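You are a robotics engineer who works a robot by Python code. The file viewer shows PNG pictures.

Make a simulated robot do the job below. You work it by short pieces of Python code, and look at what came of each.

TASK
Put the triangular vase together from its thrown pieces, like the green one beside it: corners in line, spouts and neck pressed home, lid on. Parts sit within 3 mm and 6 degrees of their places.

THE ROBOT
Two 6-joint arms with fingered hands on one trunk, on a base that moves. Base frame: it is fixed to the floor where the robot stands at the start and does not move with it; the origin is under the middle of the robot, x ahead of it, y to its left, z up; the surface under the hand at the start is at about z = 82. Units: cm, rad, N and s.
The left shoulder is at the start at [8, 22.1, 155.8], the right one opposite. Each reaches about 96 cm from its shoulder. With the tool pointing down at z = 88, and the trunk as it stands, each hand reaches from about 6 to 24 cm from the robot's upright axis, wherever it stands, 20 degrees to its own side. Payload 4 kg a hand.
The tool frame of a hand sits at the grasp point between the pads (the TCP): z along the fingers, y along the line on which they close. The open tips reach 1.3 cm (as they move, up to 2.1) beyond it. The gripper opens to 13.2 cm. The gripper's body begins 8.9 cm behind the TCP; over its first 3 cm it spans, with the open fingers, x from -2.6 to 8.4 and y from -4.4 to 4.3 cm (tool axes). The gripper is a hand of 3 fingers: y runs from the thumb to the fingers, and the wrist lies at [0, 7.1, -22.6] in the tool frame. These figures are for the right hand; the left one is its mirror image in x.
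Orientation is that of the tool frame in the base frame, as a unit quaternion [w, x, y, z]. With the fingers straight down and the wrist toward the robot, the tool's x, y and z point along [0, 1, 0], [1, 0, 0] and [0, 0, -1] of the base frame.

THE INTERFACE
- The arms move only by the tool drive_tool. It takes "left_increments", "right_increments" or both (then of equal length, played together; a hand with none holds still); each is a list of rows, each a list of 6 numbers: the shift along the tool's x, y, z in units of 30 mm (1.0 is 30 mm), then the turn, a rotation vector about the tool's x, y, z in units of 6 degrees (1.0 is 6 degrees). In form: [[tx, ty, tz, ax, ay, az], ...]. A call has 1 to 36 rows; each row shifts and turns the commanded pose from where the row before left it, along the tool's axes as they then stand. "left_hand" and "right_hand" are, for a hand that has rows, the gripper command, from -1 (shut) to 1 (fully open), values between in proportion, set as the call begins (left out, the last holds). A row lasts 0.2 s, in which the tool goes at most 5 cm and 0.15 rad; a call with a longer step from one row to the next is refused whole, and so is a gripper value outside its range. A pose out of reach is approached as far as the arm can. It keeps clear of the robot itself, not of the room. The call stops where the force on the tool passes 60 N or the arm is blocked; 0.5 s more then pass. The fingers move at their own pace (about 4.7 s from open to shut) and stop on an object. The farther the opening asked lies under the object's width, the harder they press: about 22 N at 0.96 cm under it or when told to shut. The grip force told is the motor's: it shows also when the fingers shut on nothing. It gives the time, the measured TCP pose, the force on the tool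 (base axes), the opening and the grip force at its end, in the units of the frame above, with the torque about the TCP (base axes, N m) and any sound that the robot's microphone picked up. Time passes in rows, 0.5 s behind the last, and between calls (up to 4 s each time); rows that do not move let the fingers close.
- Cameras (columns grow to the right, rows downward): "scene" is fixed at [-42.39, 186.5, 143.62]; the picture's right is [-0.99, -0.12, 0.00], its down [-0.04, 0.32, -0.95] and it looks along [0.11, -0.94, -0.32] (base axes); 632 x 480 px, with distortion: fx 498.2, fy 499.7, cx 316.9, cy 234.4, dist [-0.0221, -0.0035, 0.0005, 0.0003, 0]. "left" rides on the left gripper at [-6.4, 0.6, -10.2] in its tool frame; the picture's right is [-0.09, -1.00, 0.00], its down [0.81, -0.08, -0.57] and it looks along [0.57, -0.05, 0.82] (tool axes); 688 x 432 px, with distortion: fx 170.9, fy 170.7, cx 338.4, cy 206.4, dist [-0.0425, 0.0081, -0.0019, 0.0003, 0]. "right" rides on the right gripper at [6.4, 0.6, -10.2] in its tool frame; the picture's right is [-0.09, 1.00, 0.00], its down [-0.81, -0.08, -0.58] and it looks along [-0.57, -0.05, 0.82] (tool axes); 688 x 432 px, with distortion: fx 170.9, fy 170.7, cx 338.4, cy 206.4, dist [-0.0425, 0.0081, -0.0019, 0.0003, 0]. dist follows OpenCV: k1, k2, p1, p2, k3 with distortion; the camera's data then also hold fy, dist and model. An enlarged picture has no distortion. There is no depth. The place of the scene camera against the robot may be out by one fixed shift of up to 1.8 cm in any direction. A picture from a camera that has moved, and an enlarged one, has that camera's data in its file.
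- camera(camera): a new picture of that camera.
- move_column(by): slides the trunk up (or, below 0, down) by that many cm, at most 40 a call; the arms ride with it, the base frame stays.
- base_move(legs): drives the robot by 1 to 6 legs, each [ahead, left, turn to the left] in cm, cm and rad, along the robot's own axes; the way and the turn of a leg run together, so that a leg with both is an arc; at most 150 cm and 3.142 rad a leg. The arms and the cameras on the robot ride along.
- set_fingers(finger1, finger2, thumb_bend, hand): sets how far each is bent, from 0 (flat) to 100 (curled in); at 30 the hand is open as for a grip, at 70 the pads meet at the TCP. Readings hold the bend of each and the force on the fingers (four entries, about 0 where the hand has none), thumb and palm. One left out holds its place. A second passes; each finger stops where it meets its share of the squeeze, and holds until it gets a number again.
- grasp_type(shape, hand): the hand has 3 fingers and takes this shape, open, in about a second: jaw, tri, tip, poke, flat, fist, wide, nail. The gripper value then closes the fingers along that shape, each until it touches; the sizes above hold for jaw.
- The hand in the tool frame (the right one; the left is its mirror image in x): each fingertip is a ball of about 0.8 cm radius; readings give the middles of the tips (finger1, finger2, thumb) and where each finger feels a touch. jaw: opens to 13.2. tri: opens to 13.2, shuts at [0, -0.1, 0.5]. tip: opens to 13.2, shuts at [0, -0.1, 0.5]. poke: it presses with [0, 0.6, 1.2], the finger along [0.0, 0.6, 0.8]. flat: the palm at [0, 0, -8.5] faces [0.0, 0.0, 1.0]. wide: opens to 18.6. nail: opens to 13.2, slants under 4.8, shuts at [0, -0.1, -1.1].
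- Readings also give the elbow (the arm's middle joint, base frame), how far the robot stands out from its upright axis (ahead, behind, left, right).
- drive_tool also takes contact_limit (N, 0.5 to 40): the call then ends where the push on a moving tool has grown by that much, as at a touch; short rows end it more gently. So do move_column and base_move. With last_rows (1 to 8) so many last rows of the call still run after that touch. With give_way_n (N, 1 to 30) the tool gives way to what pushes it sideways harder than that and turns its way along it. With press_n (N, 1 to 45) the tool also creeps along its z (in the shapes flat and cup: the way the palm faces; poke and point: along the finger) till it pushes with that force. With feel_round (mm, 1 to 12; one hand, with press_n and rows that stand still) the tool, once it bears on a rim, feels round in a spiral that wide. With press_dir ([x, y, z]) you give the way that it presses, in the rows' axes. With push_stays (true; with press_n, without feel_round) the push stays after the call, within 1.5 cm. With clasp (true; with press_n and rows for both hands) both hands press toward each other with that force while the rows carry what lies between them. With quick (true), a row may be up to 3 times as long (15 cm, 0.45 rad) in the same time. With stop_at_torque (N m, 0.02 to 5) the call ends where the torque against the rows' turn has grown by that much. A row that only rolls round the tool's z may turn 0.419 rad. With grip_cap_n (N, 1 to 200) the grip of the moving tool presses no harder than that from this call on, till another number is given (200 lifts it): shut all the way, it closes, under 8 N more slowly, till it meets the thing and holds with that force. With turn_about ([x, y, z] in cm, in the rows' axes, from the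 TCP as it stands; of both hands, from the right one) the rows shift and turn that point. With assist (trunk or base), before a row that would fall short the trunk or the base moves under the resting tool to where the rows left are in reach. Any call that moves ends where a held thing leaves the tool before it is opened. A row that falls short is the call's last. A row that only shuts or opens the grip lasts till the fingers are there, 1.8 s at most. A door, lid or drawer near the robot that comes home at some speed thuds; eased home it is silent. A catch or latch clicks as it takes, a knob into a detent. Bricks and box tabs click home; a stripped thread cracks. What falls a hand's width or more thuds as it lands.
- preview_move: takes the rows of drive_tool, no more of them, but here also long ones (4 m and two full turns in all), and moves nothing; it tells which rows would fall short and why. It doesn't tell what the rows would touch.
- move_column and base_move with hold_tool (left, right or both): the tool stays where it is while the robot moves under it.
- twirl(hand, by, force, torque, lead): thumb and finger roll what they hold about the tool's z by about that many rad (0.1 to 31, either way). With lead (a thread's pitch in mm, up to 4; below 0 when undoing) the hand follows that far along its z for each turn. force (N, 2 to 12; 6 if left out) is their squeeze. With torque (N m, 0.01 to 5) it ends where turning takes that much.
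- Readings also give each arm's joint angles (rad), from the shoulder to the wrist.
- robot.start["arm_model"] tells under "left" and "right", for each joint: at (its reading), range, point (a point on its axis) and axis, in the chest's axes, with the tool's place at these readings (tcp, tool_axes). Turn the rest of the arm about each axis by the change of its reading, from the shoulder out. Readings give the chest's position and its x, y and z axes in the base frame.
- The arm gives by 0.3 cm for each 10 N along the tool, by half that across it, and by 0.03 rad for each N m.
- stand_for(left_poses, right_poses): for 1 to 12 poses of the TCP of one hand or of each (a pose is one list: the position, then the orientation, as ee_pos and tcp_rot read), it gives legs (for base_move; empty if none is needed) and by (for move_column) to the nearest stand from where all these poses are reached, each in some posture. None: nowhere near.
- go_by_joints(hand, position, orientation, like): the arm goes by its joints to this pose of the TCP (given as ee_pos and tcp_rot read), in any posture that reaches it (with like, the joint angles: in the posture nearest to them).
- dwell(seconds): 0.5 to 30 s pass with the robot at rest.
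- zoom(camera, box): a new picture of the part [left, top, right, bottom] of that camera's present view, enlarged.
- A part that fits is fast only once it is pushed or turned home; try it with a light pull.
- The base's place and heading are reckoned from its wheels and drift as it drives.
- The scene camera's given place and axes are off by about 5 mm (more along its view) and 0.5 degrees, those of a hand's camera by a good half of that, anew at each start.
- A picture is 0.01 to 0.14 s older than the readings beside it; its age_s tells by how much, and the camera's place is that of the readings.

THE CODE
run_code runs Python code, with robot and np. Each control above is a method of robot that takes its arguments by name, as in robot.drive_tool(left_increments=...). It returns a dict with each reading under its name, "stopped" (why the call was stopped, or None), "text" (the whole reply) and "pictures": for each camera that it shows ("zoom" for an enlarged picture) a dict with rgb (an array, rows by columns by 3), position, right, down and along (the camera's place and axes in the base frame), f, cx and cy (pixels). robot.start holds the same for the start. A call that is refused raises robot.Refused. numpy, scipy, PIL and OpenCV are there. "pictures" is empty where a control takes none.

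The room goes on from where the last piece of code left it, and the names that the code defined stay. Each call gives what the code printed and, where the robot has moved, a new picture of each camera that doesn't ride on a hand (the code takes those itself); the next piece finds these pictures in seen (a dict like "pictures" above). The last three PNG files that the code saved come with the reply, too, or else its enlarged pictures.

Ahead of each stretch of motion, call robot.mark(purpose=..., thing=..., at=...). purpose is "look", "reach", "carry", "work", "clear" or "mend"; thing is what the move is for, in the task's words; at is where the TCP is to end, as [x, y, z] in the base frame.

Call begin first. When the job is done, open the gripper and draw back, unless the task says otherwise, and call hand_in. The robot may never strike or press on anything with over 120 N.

Request:
begin()

```text
The code runs in /workdir/runs/start0.
time: 0.0
left_ee_pos: [56.83, 39.98, 94.25]
left_tcp_rot: [0.0, 0.707, 0.707, -0.001]
left_ft_force: [0.8, -0.6, -0.2]
left_torque: [0.01, -0.01, 0.0]
left_finger_gap: 13.16
left_gripper_force: 0.1
left_shape: jaw
left_bend: [30.0, 30.0, 30.0]
left_finger forces: [0.0, 0.0, 0.0, 0.0, 0.0, 0.1]
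left_fingertips: [[-1.26, 7.39, 0.48], [1.17, 7.34, 0.61], [0.02, -7.53, 0.4]]
left_joint angles: [0.311, 0.654, 0.0, 0.693, -0.218, -2.011, -0.335]
left_elbow: [32.63, 30.39, 128.47]
right_ee_pos: [60.11, -22.01, 94.28]
right_tcp_rot: [0.0, 0.707, 0.707, -0.001]
right_ft_force: [-0.3, 0.8, -1.0]
right_torque: [0.01, -0.02, -0.02]
right_finger_gap: 13.18
right_gripper_force: 0.0
right_shape: jaw
right_bend: [30.0, 30.0, 30.0]
right_finger forces: [0.0, 0.1, 0.0, 0.0, 0.0, 0.1]
right_fingertips: [[1.24, 7.43, 0.43], [-1.17, 7.46, 0.56], [-0.06, -7.57, 0.4]]
right_joint angles: [0.0, 0.677, 0.0, 0.651, 0.0, -2.023, 0.0]
right_elbow: [34.27, -22.08, 129.21]
trunk travel left (down, up): [-81.1, 2.9]
robot x, y, heading: [0.35, -0.07, -0.001]
stands out: [72.6, 29.0, 44.9, 29.2]
chest position: [0.55, 0.14, 155.85]
chest axes: [[1.0, 0.0, -0.0035], [0.0, 1.0, -0.0005], [0.0035, 0.0005, 1.0]]
at 0 s; pictures: scene
```

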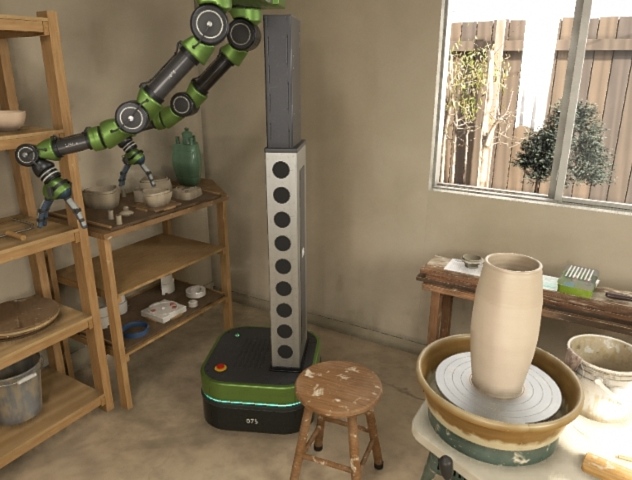

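```python
from PIL import Image
import cv2, json
def save(p,name,scale=1):
    im=Image.fromarray(np.asarray(p['rgb']).astype(np.uint8))
    if scale!=1: im=im.resize((int(im.width*scale),int(im.height*scale)),Image.LANCZOS)
    im.save(name)
z=robot.zoom(camera='scene',box=[70,120,230,240])
print(z['text'])
print({k:v for k,v in z['pictures']['zoom'].items() if k!='rgb'})
save(z['pictures']['zoom'],'a.png')
r=robot.camera(camera='right'); save(r['pictures']['right'],'r.png',2)
print({k:v for k,v in r['pictures']['right'].items() if k!='rgb'})
l=robot.camera(camera='left'); save(l['pictures']['left'],'l.png',2)
print(robot.start.keys())
print(robot.start['arm_model'])
```

```text
3.91 times; it has an f, cx and cy of its own
{'position': array([-42.39, 186.5 , 143.62]), 'right': array([-0.9932, -0.1166,  0.    ]), 'down': array([-0.0371,  0.3157, -0.9482]), 'along': array([ 0.1105, -0.9417, -0.3178]), 'f': 1945.6, 'cx': 971.6, 'cy': 453.0, 'age_s': 0.043}
{'position': array([ 60.58, -15.67, 104.41]), 'right': array([ 0.9957, -0.0931, -0.0016]), 'down': array([-0.0752, -0.8135,  0.5766]), 'along': array([-0.055 , -0.5741, -0.817 ]), 'f': 170.9, 'cx': 338.4, 'cy': 206.4, 'fy': 170.7, 'dist': array([-0.0425,  0.0081, -0.0019,  0.0003,  0.    ]), 'model': 'radial', 'age_s': 0.031}
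dict_keys(['stopped', 'text', 'time', 'left_ee_pos', 'left_tcp_rot', 'left_ft_force', 'left_torque', 'left_finger_gap', 'left_gripper_force', 'left_shape', 'left_bend', 'left_finger forces', 'left_fingertips', 'left_joint angles', 'left_elbow', 'right_ee_pos', 'right_tcp_rot', 'right_ft_force', 'right_torque', 'right_finger_gap', 'right_gripper_force', 'right_shape', 'right_bend', 'right_finger forces', 'right_fingertips', 'right_joint angles', 'right_elbow', 'trunk travel left (down, up)', 'robot x, y, heading', 'stands out', 'chest position', 'chest axes', 'pictures', 'arm_model'])
{'left': {'at': [0.30997, 0.65397, 0.0, 0.69324, -0.21764, -2.00992, -0.33458], 'range': [[-1.8675, 1.8675], [-1.15192, 2.16421], [0.0, 0.0], [0.03491, 2.56563], [-2.86234, 2.86234], [-2.00713, 2.00713], [-3.00197, 3.00197]], 'point': [[7.42, 22.0, 10.41], [7.46, 22.01, 0.05], [14.01, 24.1, -8.85], [32.14, 29.9, -27.31], [41.53, 32.9, -33.41], [63.14, 39.82, -38.49], [58.67, 39.82, -43.88]], 'axis': [[-0.0035, -0.0005, 1.0], [0.305, -0.9523, 0.0006], [0.0, 0.0, 0.0], [0.305, -0.9523, 0.0006], [-0.9294, -0.2975, 0.2185], [0.2529, -0.9444, -0.2102], [0.6384, -0.0003, 0.7697]], 'slides': [False, False, False, False, False, False, False], 'tcp': [56.2, 39.83, -61.09], 'tool_axes': [[-0.0002, 1.0, 0.0006], [1.0, 0.0002, 0.0057], [0.0057, 0.0006, -1.0]]}, 'right': {'at': [0.0, 0.67701, 0.0, 0.65014, 0.0, -2.02301, 0.0], 'range': [[-1.8675, 1.8675], [-1.15192, 2.16421], [0.0, 0.0], [0.03491, 2.56563], [-2.86234, 2.86234], [-2.00713, 2.00713], [-3.00197, 3.00197]], 'point': [[7.42, -22.16, 10.39], [7.46, -22.16, 0.03], [14.54, -22.15, -8.71], [34.0, -22.14, -26.73], [43.73, -22.14, -33.02], [66.32, -22.14, -38.55], [61.85, -22.14, -43.94]], 'axis': [[0.0035, 0.0005, -1.0], [0.0, -1.0, -0.0005], [0.0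, 0.0, 0.0], [0.0, -1.0, -0.0005], [0.9713, 0.0001, -0.2378], [0.0, -1.0, -0.0004], [-0.6383, 0.0003, -0.7698]], 'slides': [False, False, False, False, False, False, False], 'tcp': [59.38, -22.13, -61.15], 'tool_axes': [[0.0, 1.0, 0.0004], [1.0, 0.0, 0.0058], [0.0058, 0.0004, -1.0]]}}
at 0 s; pictures: a.png, r.png, l.png
```

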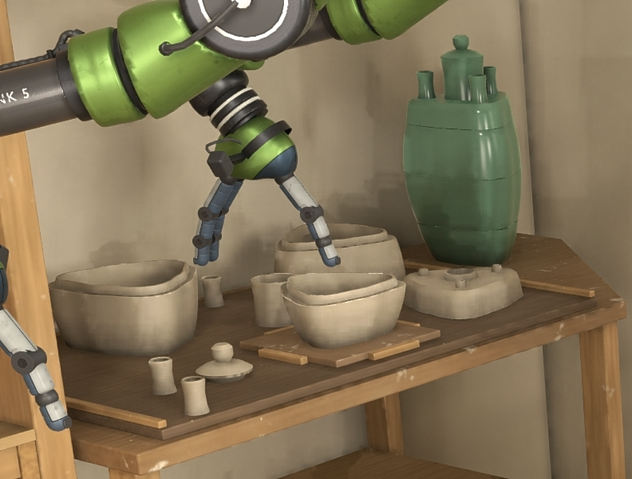

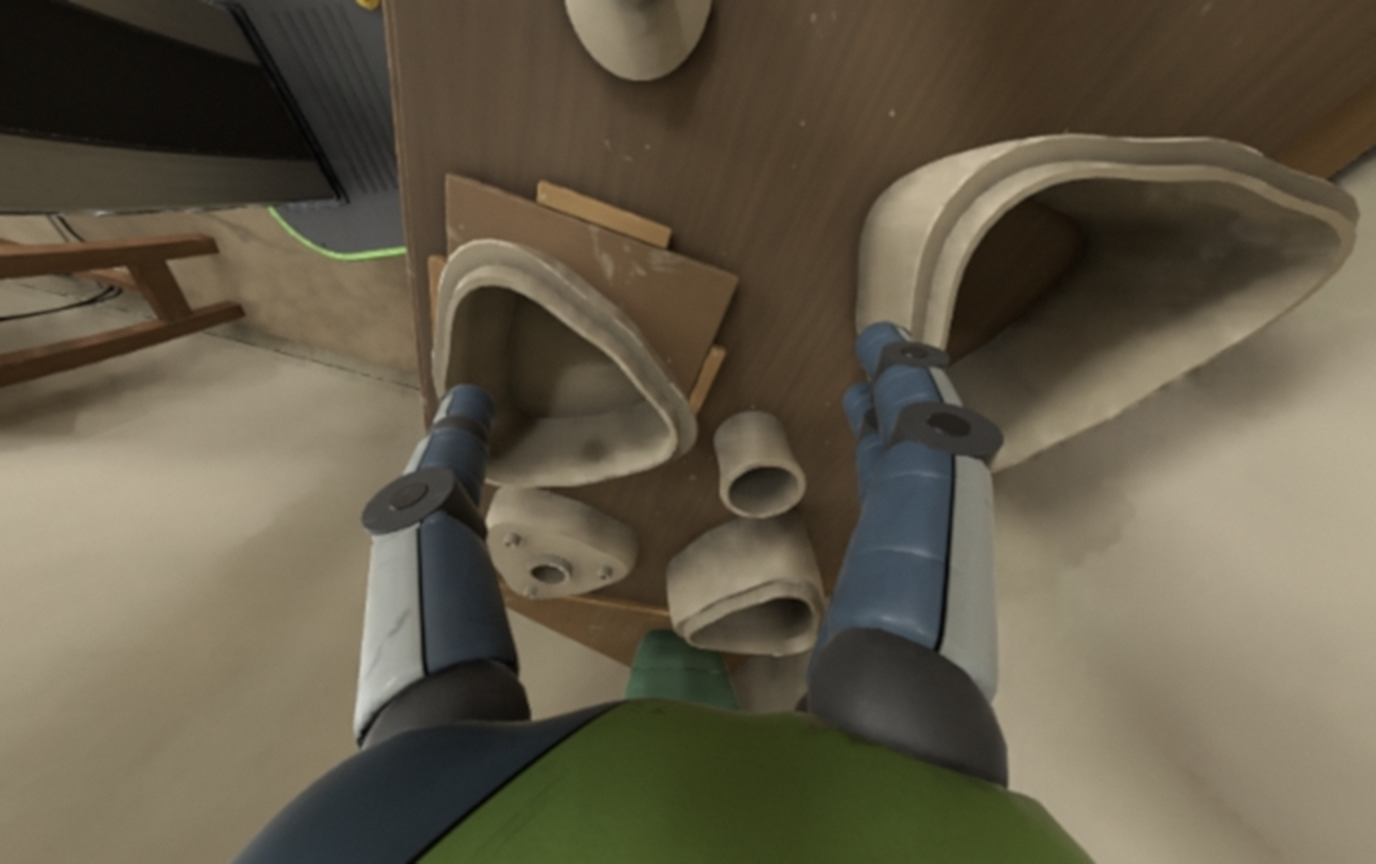

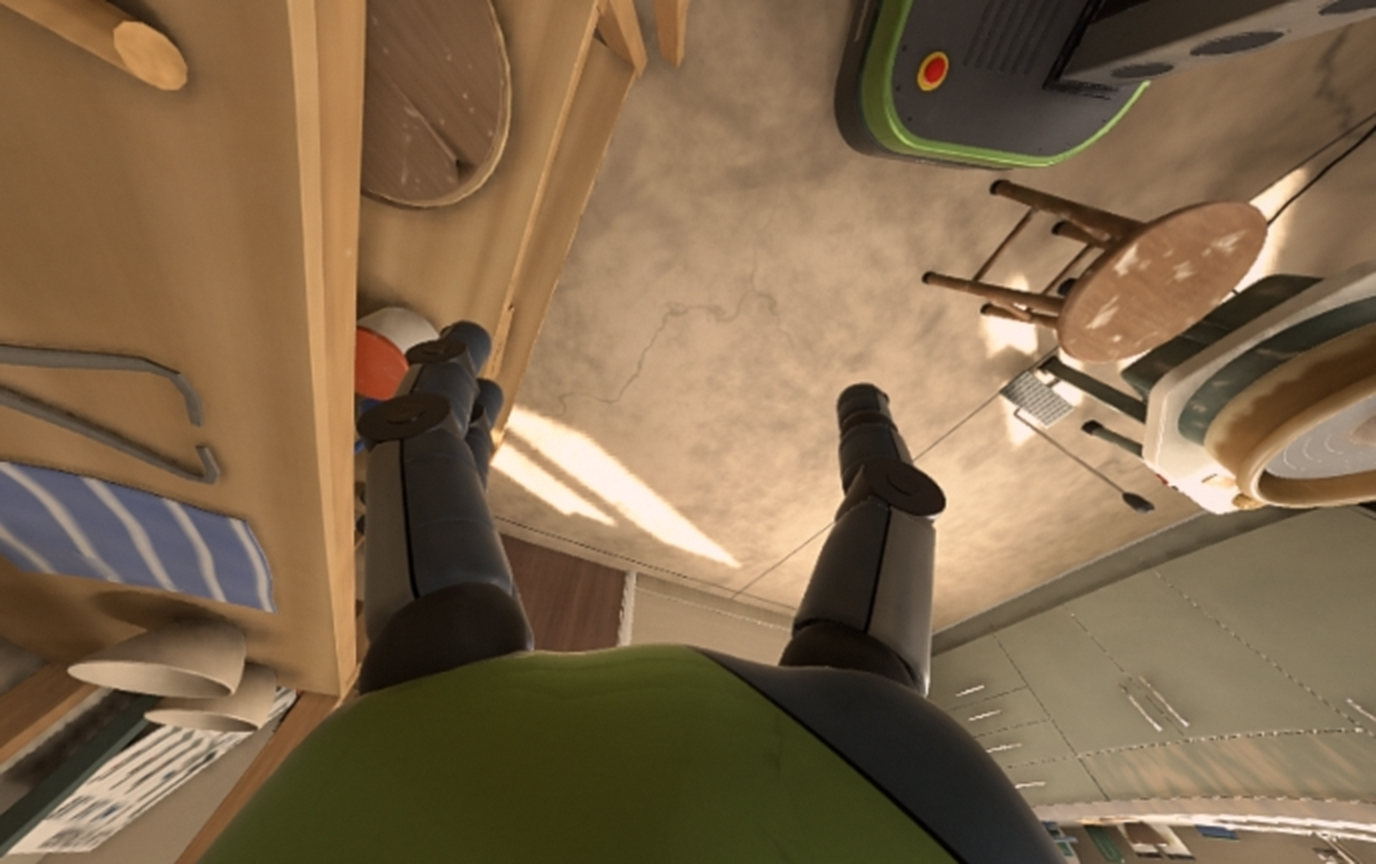

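```python
def zoom(cam,box,name,scale=1):
    z=robot.zoom(camera=cam,box=box); p=z['pictures']['zoom']; save(p,name,scale); return p
Z1=zoom('scene',[150,122,230,182],'a.png',2)
Z2=zoom('scene',[130,165,210,225],'b.png',2)
Z3=zoom('scene',[75,175,155,235],'c.png',2)
for Z in (Z1,Z2,Z3): print({k:v for k,v in Z.items() if k!='rgb'},Z['rgb'].shape)
```

```text
{'position': array([-42.39, 186.5 , 143.62]), 'right': array([-0.9932, -0.1166,  0.    ]), 'down': array([-0.0371,  0.3157, -0.9482]), 'along': array([ 0.1105, -0.9417, -0.3178]), 'f': 3903.4, 'cx': 1313.5, 'cy': 885.3, 'age_s': 0.043} (479, 632, 3)
{'position': array([-42.39, 186.5 , 143.62]), 'right': array([-0.9932, -0.1166,  0.    ]), 'down': array([-0.0371,  0.3157, -0.9482]), 'along': array([ 0.1105, -0.9417, -0.3178]), 'f': 3903.4, 'cx': 1470.4, 'cy': 548.4, 'age_s': 0.043} (479, 632, 3)
{'position': array([-42.39, 186.5 , 143.62]), 'right': array([-0.9932, -0.1166,  0.    ]), 'down': array([-0.0371,  0.3157, -0.9482]), 'along': array([ 0.1105, -0.9417, -0.3178]), 'f': 3879.4, 'cx': 1895.9, 'cy': 469.2, 'age_s': 0.043} (479, 632, 3)
at 0 s; pictures: a.png, b.png, c.png
```

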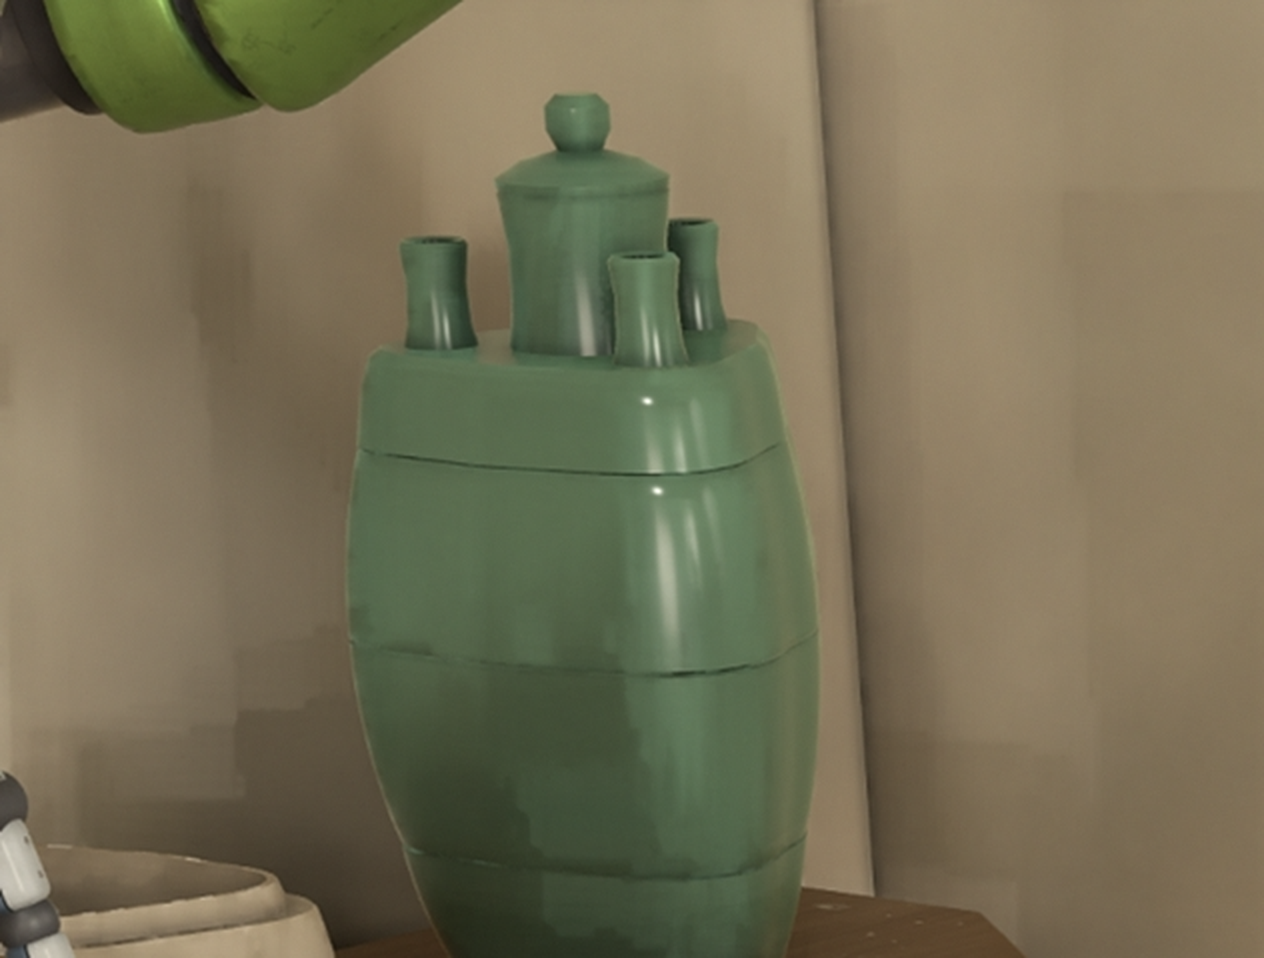

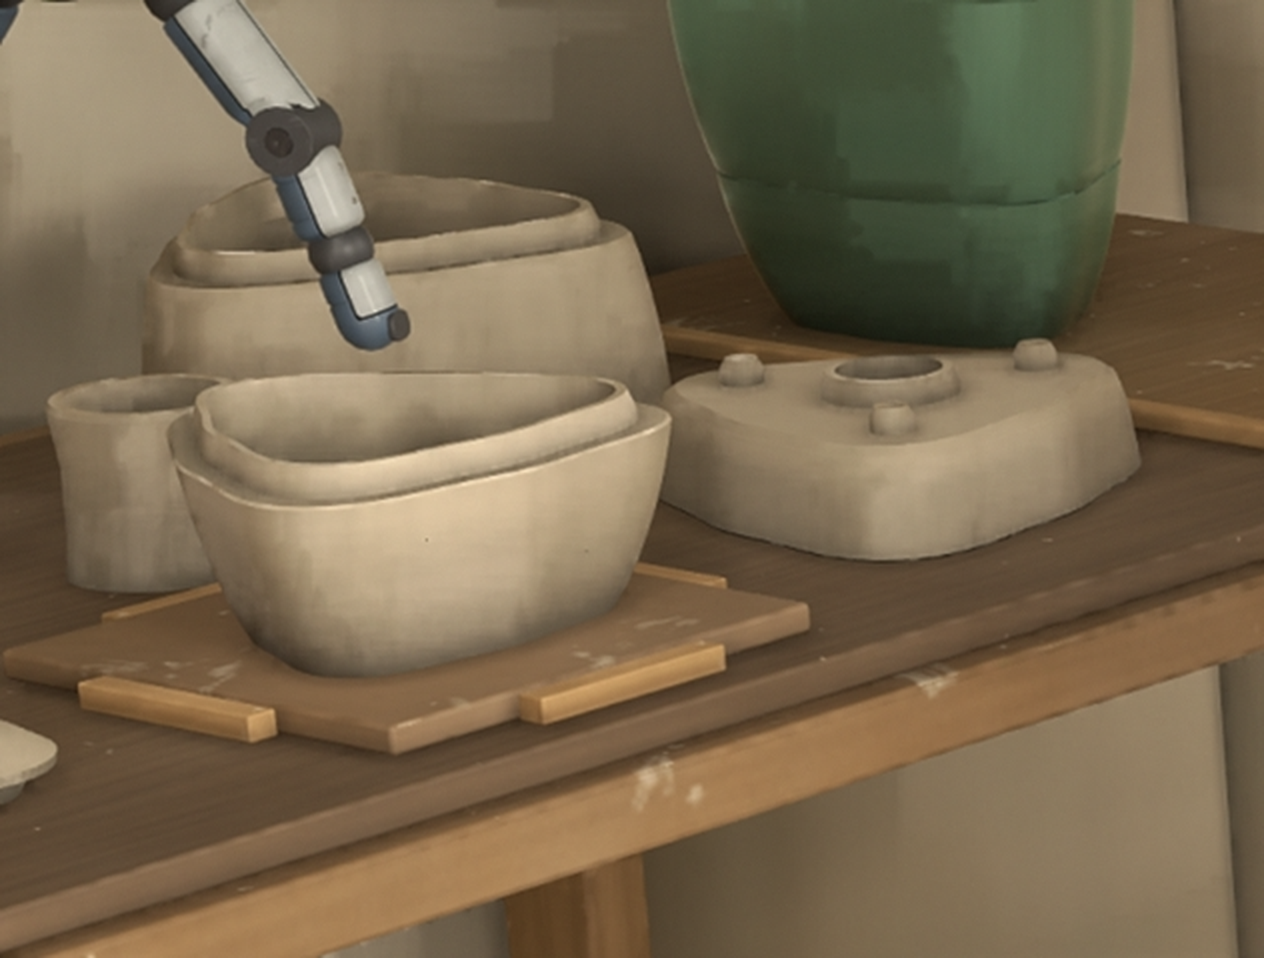

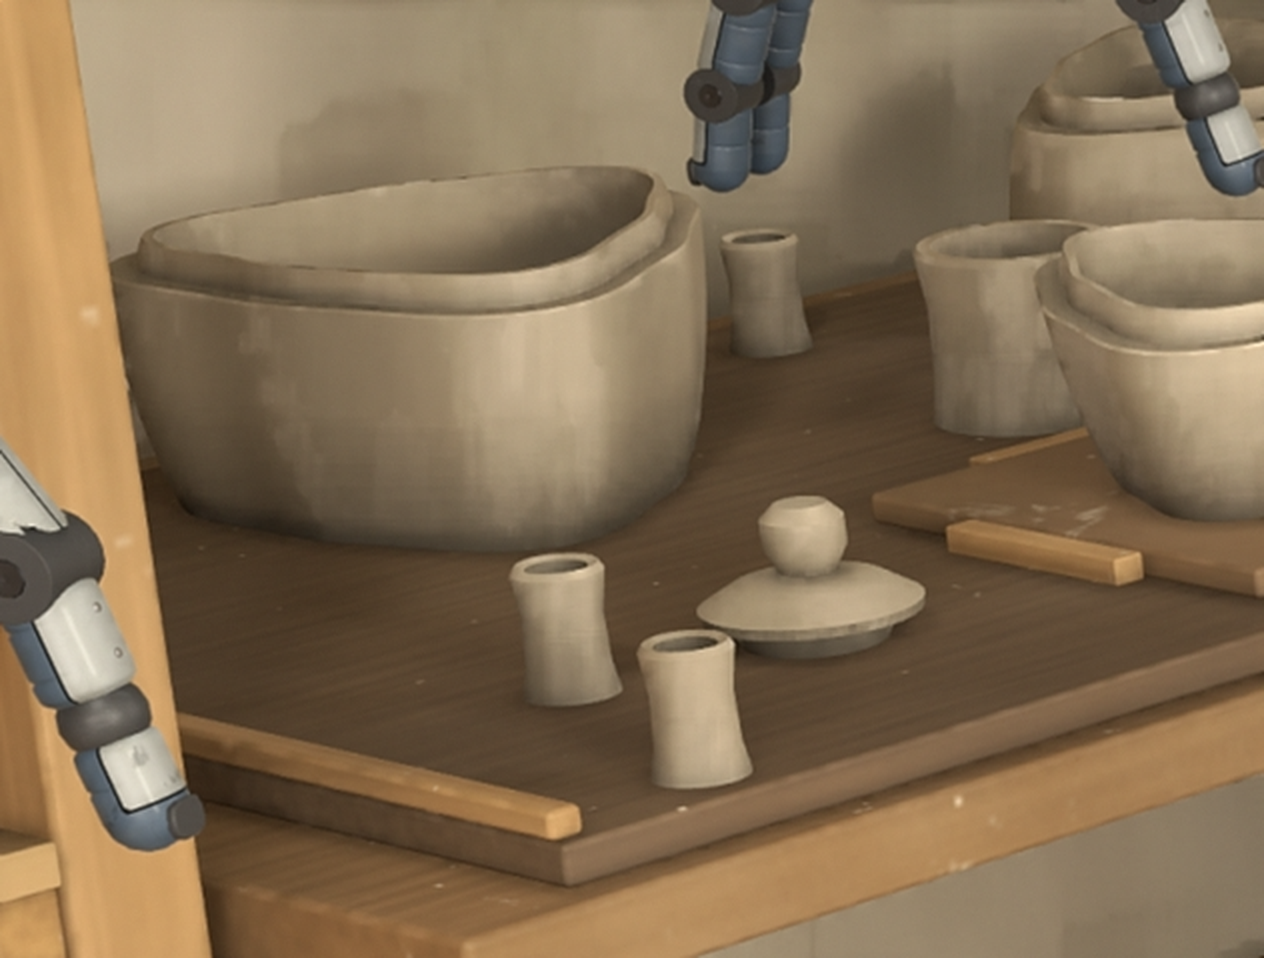

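```python
def ray(p,u,v):
    if 'dist' in p and p.get('dist') is not None:
        K=np.array([[p['f'],0,p['cx']],[0,p['fy'],p['cy']],[0,0,1]])
        x,y=cv2.undistortPoints(np.array([[[u,v]]],float),K,np.array(p['dist'],float))[0,0]
    else:
        x,y=(u-p['cx'])/p['f'],(v-p['cy'])/p['f']
    d=x*np.array(p['right'])+y*np.array(p['down'])+np.array(p['along'])
    return np.array(p['position'],float),d/np.linalg.norm(d)
def onz(p,u,v,z):
    o,d=ray(p,u,v); return o+d*(z-o[2])/d[2]
def proj(p,P):
    P=np.atleast_2d(P)-np.array(p['position'])
    x=P@np.array(p['right']);y=P@np.array(p['down']);z=P@np.array(p['along'])
    x=x/z;y=y/z
    if 'dist' in p and p.get('dist') is not None:
        k1,k2,p1,p2,k3=p['dist'];r2=x*x+y*y;c=1+k1*r2+k2*r2**2+k3*r2**3
        x,y=x*c+2*p1*x*y+p2*(r2+2*x*x),y*c+p1*(r2+2*y*y)+2*p2*x*y
        return np.c_[p['f']*x+p['cx'],p['fy']*y+p['cy']]
    return np.c_[p['f']*x+p['cx'],p['f']*y+p['cy']]
def tri(rays):
    A=np.zeros((3,3));b=np.zeros(3)
    for o,d in rays:
        M=np.eye(3)-np.outer(d,d);A+=M;b+=M@o
    P=np.linalg.solve(A,b)
    return P,[np.linalg.norm(np.cross(P-o,d)) for o,d in rays]
np.set_printoptions(precision=3,suppress=True,linewidth=160)
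H1=zoom('right',[190,70,410,260],'a.png',2)
H2=zoom('right',[410,50,688,250],'b.png',2)
H3=zoom('right',[230,195,430,335],'c.png',2)
for Z in (H1,H2,H3): print({k:v for k,v in Z.items() if k!='rgb'},Z['rgb'].shape)
```

```text
{'position': array([ 60.58, -15.67, 104.41]), 'right': array([ 0.996, -0.093, -0.002]), 'down': array([-0.075, -0.814,  0.577]), 'along': array([-0.055, -0.574, -0.817]), 'f': 373.6, 'cx': 433.1, 'cy': 310.9, 'age_s': 0.031} (433, 688, 3)
{'position': array([ 60.58, -15.67, 104.41]), 'right': array([ 0.996, -0.093, -0.002]), 'down': array([-0.075, -0.814,  0.577]), 'along': array([-0.055, -0.574, -0.817]), 'f': 351.3, 'cx': -99.6, 'cy': 337.4, 'age_s': 0.031} (433, 688, 3)
{'position': array([ 60.58, -15.67, 104.41]), 'right': array([ 0.996, -0.093, -0.002]), 'down': array([-0.075, -0.814,  0.577]), 'along': array([-0.055, -0.574, -0.817]), 'f': 507.6, 'cx': 370.6, 'cy': 34.1, 'age_s': 0.031} (433, 688, 3)
at 0 s; pictures: a.png, b.png, c.png
```

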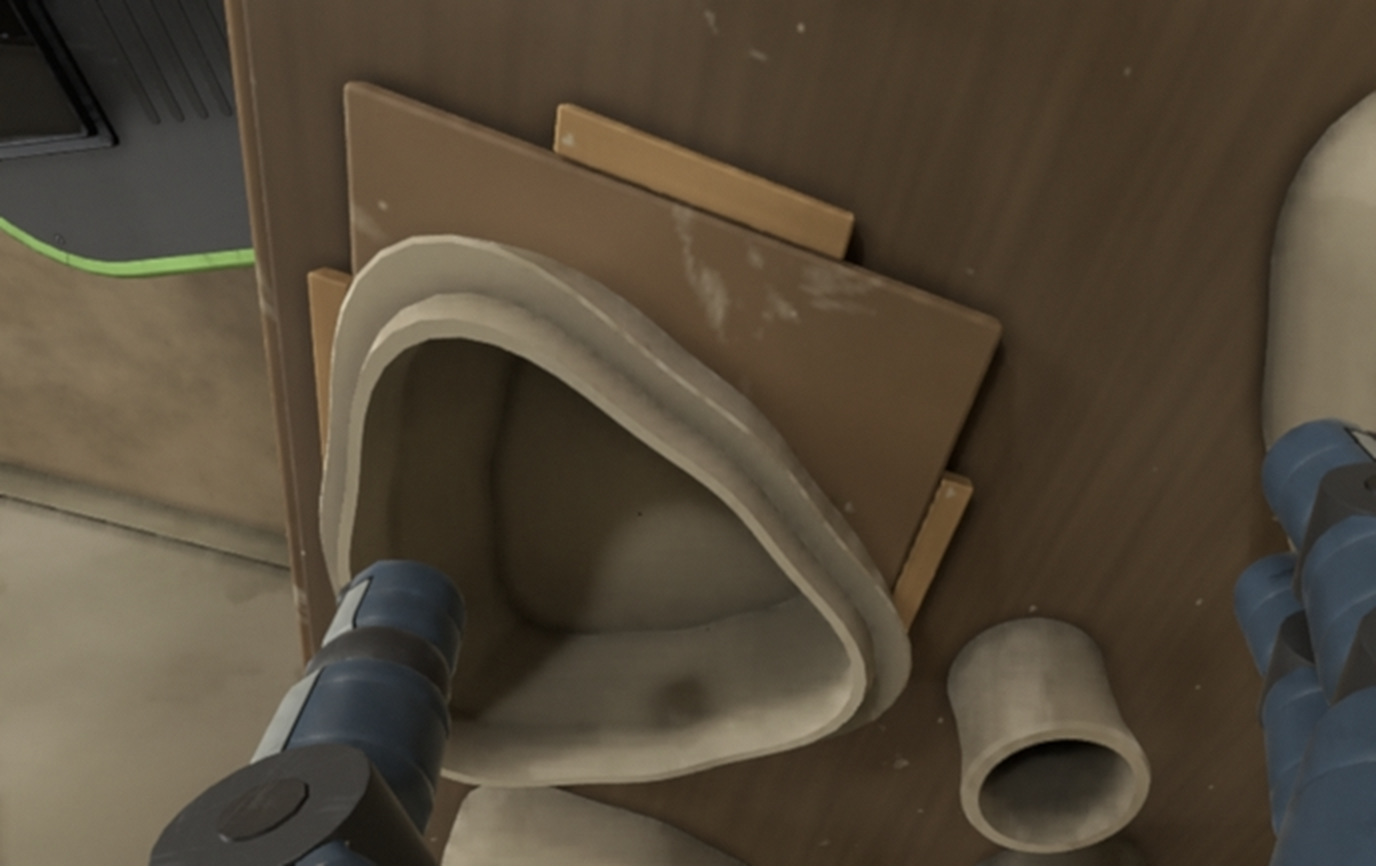

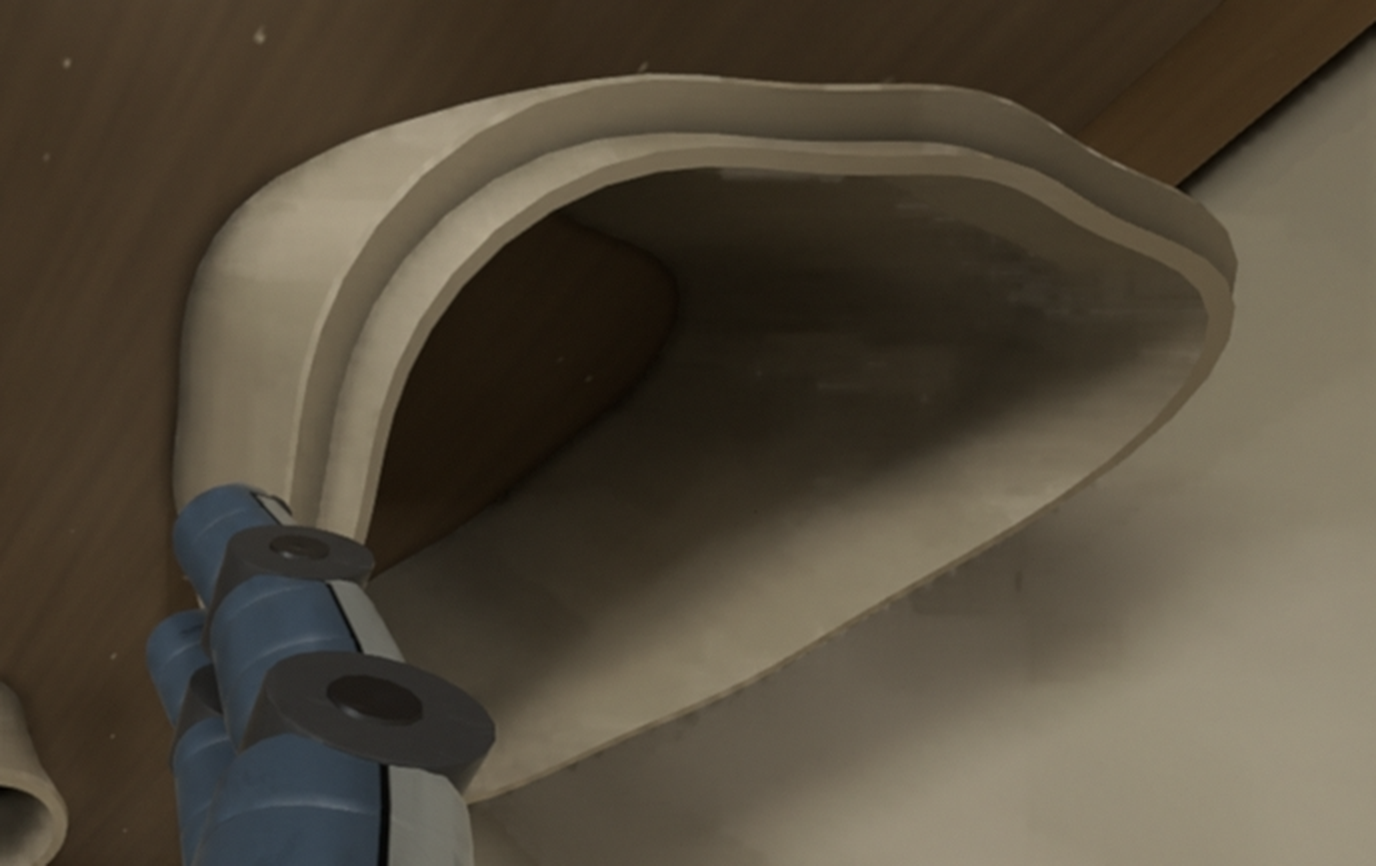

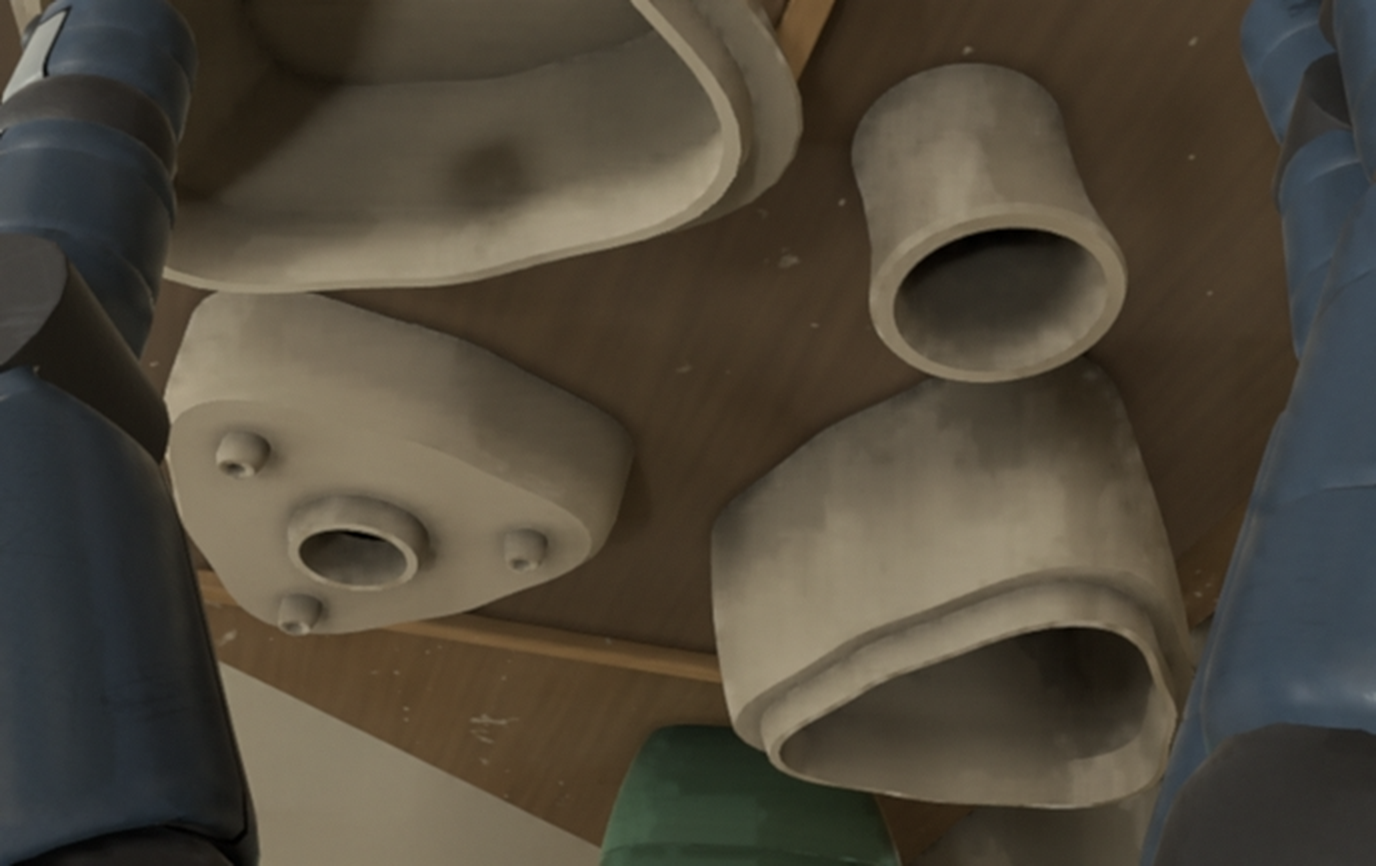

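```python
def r2(p,u,v,s=2): return ray(p,(u+.5)/s-.5,(v+.5)/s-.5)
def oz2(p,u,v,z,s=2): return onz(p,(u+.5)/s-.5,(v+.5)/s-.5,z)
pairs={'batA':[(H1,352,86),(Z2,393,727)],'batB':[(H1,998,324),(Z3,875,496)],
'cl1':[(H1,562,106),(Z2,249,714)],'cl2':[(H1,852,216),(Z2,80,683)],
'peg1':[(H3,238,466),(Z2,892,406)],'peg2':[(H3,520,562),(Z2,741,356)],'peg3':[(H3,293,628),(Z2,1035,341)],
'collar':[(H3,353,558),(Z2,888,367)],'neck':[(H3,998,298),(Z3,1020,241)]}
for k,v in pairs.items(): print(k,*tri([r2(*a) for a in v]))
for n,(p,u,v) in {'sp1':(Z3,573,692),'sp2':(Z3,702,773),'sp3':(Z3,770,347),'lid':(Z3,812,635),'boardcorner':(Z3,566,845)}.items(): print(n,oz2(p,u,v,82))
```

```text
batA [ 51.243 -13.795  84.968] [np.float64(1.5236295795297947), np.float64(1.5236295795297896)]
batB [ 65.063 -19.884  84.435] [np.float64(1.8332466562810654), np.float64(1.833246656281069)]
cl1 [ 55.515 -14.451  84.862] [np.float64(1.6510182309730381), np.float64(1.6510182309730337)]
cl2 [ 61.547 -17.085  84.546] [np.float64(1.778372110873071), np.float64(1.7783721108730872)]
peg1 [ 46.249 -36.77   88.79 ] [np.float64(0.8059183050531984), np.float64(0.8059183050531692)]
peg2 [ 52.584 -40.888  89.255] [np.float64(0.8491022904734071), np.float64(0.8491022904734)]
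peg3 [ 44.735 -44.757  88.915] [np.float64(0.6647524926709075), np.float64(0.6647524926709231)]
collar [ 47.927 -40.823  89.007] [np.float64(0.7850767071328151), np.float64(0.7850767071328101)]
neck [ 65.489 -30.571  90.03 ] [np.float64(1.6334547274518316), np.float64(1.633454727451864)]
sp1 [69.823 -7.034 82.   ]
sp2 [62.589 -0.314 82.   ]
sp3 [ 83.181 -44.543  82.   ]
lid [ 65.951 -13.135  82.   ]
boardcorner [63.007  6.053 82.   ]
at 0 s; pictures: none, as the robot has not moved
```

```python
from scipy.spatial.transform import Rotation as Rot
from scipy.optimize import least_squares
def RQ(q): return Rot.from_quat([q[1],q[2],q[3],q[0]]).as_matrix()
def QR(R):
    q=Rot.from_matrix(R).as_quat(); return [q[3],q[0],q[1],q[2]]
S=robot.start
for h in ('right','left'):
    R=RQ(S[h+'_tcp_rot']);T=np.array(S[h+'_ee_pos'])+np.array(S[h+'_fingertips'])@R.T
    print(h,T); print((proj(Z3,T)+.5)*2-.5); print((proj(Z2,T)+.5)*2-.5)
print(S['right_tcp_rot'],S['right_ee_pos'])
```

```text
right [[ 67.539 -20.771  93.838]
 [ 67.569 -23.181  93.711]
 [ 52.539 -22.071  93.891]]
[[ 836.47   163.204]
 [ 875.447  149.073]
 [1354.805  164.974]]
[[-32.816 316.805]
 [  6.402 302.586]
 [488.725 318.586]]
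left [[64.219 38.719 93.761]
 [64.169 41.149 93.628]
 [49.299 39.999 93.861]]
[[-331.688  783.828]
 [-399.124  823.929]
 [ 290.102  821.974]]
[[-1208.201   941.268]
 [-1276.055   981.618]
 [ -582.564   979.651]]
[0.0, 0.707, 0.707, -0.001] [60.11, -22.01, 94.28]
at 0 s; pictures: none, as the robot has not moved
```

```python
Z4=zoom('scene',[112,160,164,199],'a.png',2)
Z5=zoom('scene',[32,195,92,240],'b.png',2)
H4=zoom('right',[250,0,390,90],'c.png',2)
R0=r['pictures']['right']
```

```text
at 0 s; pictures: a.png, b.png, c.png
```

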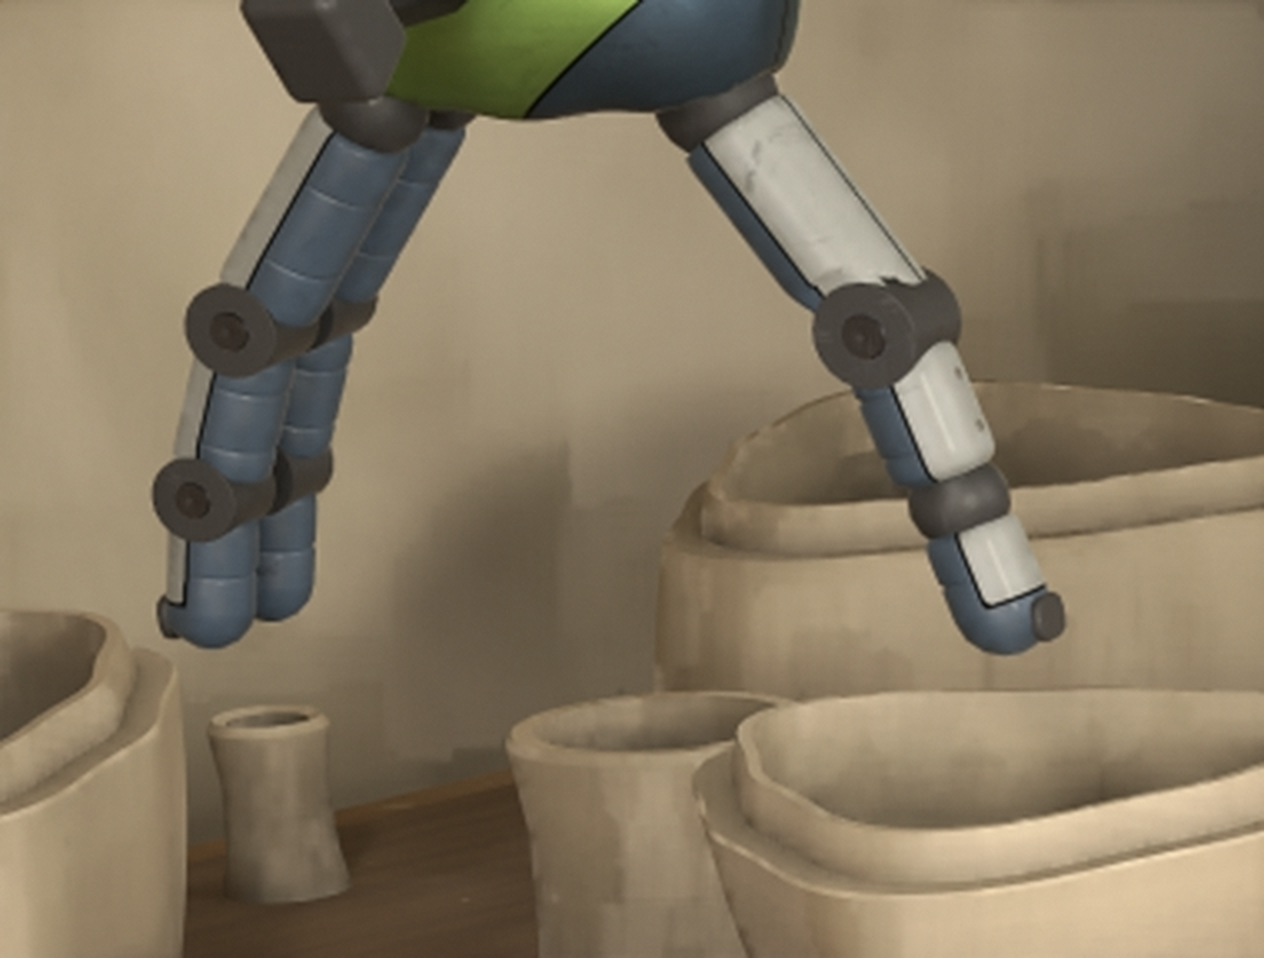

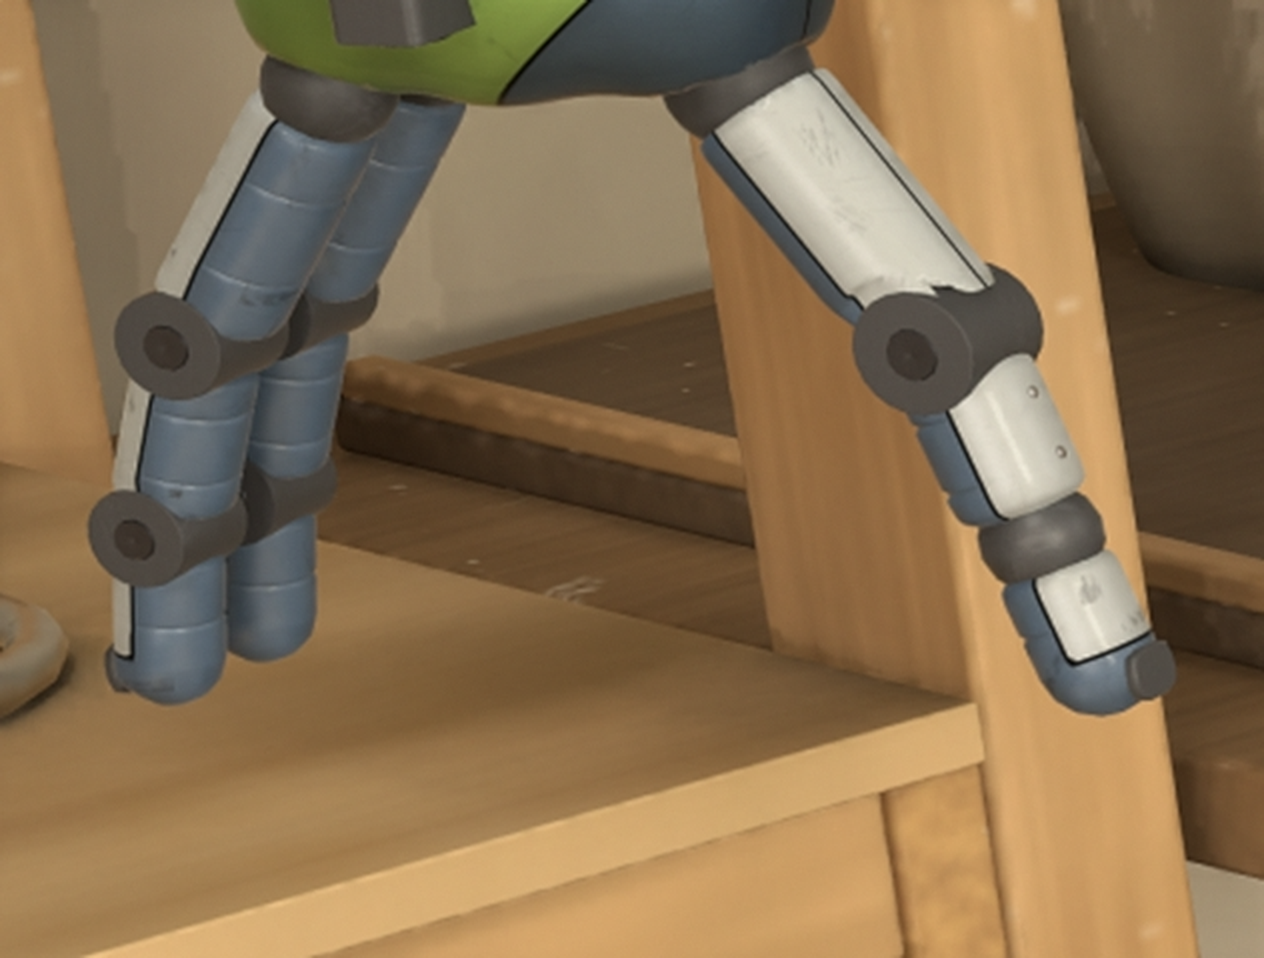

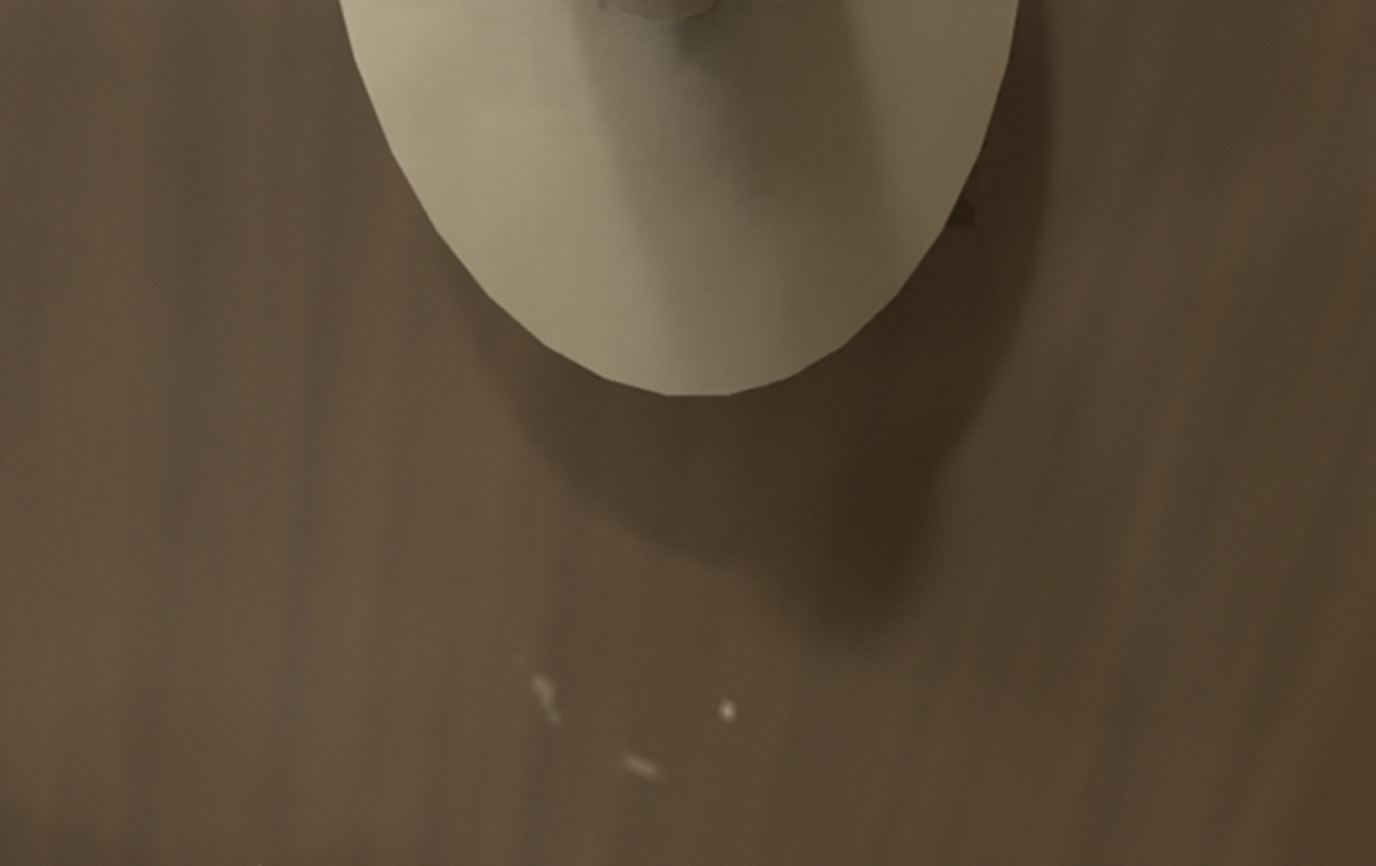

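```python
TR=np.array(S['right_ee_pos'])+np.array(S['right_fingertips'])@RQ(S['right_tcp_rot']).T
TL=np.array(S['left_ee_pos'])+np.array(S['left_fingertips'])@RQ(S['left_tcp_rot']).T
known=[(Z4,214,609,TR[0]),(Z4,275,583,TR[1]),(Z4,1001,612,TR[2]),(Z5,173,655,TL[1]),(Z5,266,612,TL[0]),(Z5,1101,660,TL[2])]
def corr(p,x):
    q=dict(p);R=Rot.from_rotvec(x[3:6]).as_matrix()
    q['position']=np.array(p['position'])+x[:3]
    for k in ('right','down','along'): q[k]=R@np.array(p[k])
    return q
def isS(p): return abs(p['position'][1]-186.5)<1
def res(x):
    o=[]
    for p,u,v,P in known:
        a,d=r2(corr(p,x),u,v); o+=list(np.cross(P-a,d)/0.1)
    for k,v in pairs.items():
        rs=[r2(corr(a[0],x) if isS(a[0]) else a[0],a[1],a[2]) for a in v]
        n=np.cross(rs[0][1],rs[1][1]);n/=np.linalg.norm(n)
        o.append(n@(rs[0][0]-rs[1][0])/0.4)
    o+=list(x[:3]/1.2)+list(x[3:]/0.009)
    return o
f=least_squares(res,np.zeros(6));XS=f.x;print(XS,f.fun)
SC=lambda p:corr(p,XS)
for k,v in pairs.items(): print(k,*tri([r2(SC(a[0]) if isS(a[0]) else a[0],a[1],a[2]) for a in v]))
for zz in (82,83,83.5):
  for n,(p,u,v) in {'sp1':(Z3,573,692),'sp2':(Z3,702,773),'sp3':(Z3,770,347),'lid':(Z3,812,635),'boardcorner':(Z3,566,845),'neckb':(Z3,1020,415)}.items(): print(n,oz2(SC(p),u,v,zz))
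```

```text
[-1.537  0.123 -0.674 -0.007  0.008 -0.006] [ 0.483  0.544 -1.201 -0.341  0.111 -1.245 -0.292 -0.464  1.402 -0.519 -0.523  0.404  0.672  0.339  0.46  -0.316  0.041 -0.722  0.577  1.131  0.76   0.981
 -0.007  0.075 -0.095  0.097  0.713 -1.281  0.103 -0.561 -0.769  0.848 -0.629]
batA [ 49.437 -14.406  84.254] [np.float64(0.11544472673417548), np.float64(0.11544472673419787)]
batB [ 63.677 -20.697  84.185] [np.float64(0.22623357301908162), np.float64(0.22623357301909025)]
cl1 [ 53.93  -15.166  84.246] [np.float64(0.15208943019477159), np.float64(0.15208943019473947)]
cl2 [ 60.149 -17.904  84.151] [np.float64(0.19611847787187228), np.float64(0.19611847787184583)]
peg1 [ 44.231 -39.588  87.721] [np.float64(0.0013659358160441736), np.float64(0.0013659358160580254)]
peg2 [ 51.08  -44.861  87.894] [np.float64(0.015021613611547479), np.float64(0.01502161361154937)]
peg3 [ 42.751 -48.271  87.862] [np.float64(0.019055435195210007), np.float64(0.019055435195212852)]
collar [ 46.072 -44.249  87.851] [np.float64(0.01943333506437838), np.float64(0.01943333506436997)]
neck [ 64.733 -33.187  88.896] [np.float64(0.14260936717759803), np.float64(0.14260936717759806)]
sp1 [66.392 -7.393 82.   ]
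sp2 [59.232 -0.677 82.   ]
sp3 [ 79.821 -45.469  82.   ]
lid [ 62.623 -13.689  82.   ]
boardcorner [59.604  5.809 82.   ]
neckb [ 67.979 -38.226  82.   ]
sp1 [64.582 -4.209 83.   ]
sp2 [57.539  2.396 83.   ]
sp3 [ 77.79  -41.661  83.   ]
lid [ 60.874 -10.402  83.   ]
boardcorner [57.905  8.776 83.   ]
neckb [ 66.143 -34.537  83.   ]
sp1 [63.677 -2.617 83.5  ]
sp2 [56.693  3.933 83.5  ]
sp3 [ 76.775 -39.757  83.5  ]
lid [60.    -8.759 83.5  ]
boardcorner [57.056 10.259 83.5  ]
neckb [ 65.225 -32.692  83.5  ]
at 0 s; pictures: none, as the robot has not moved
```

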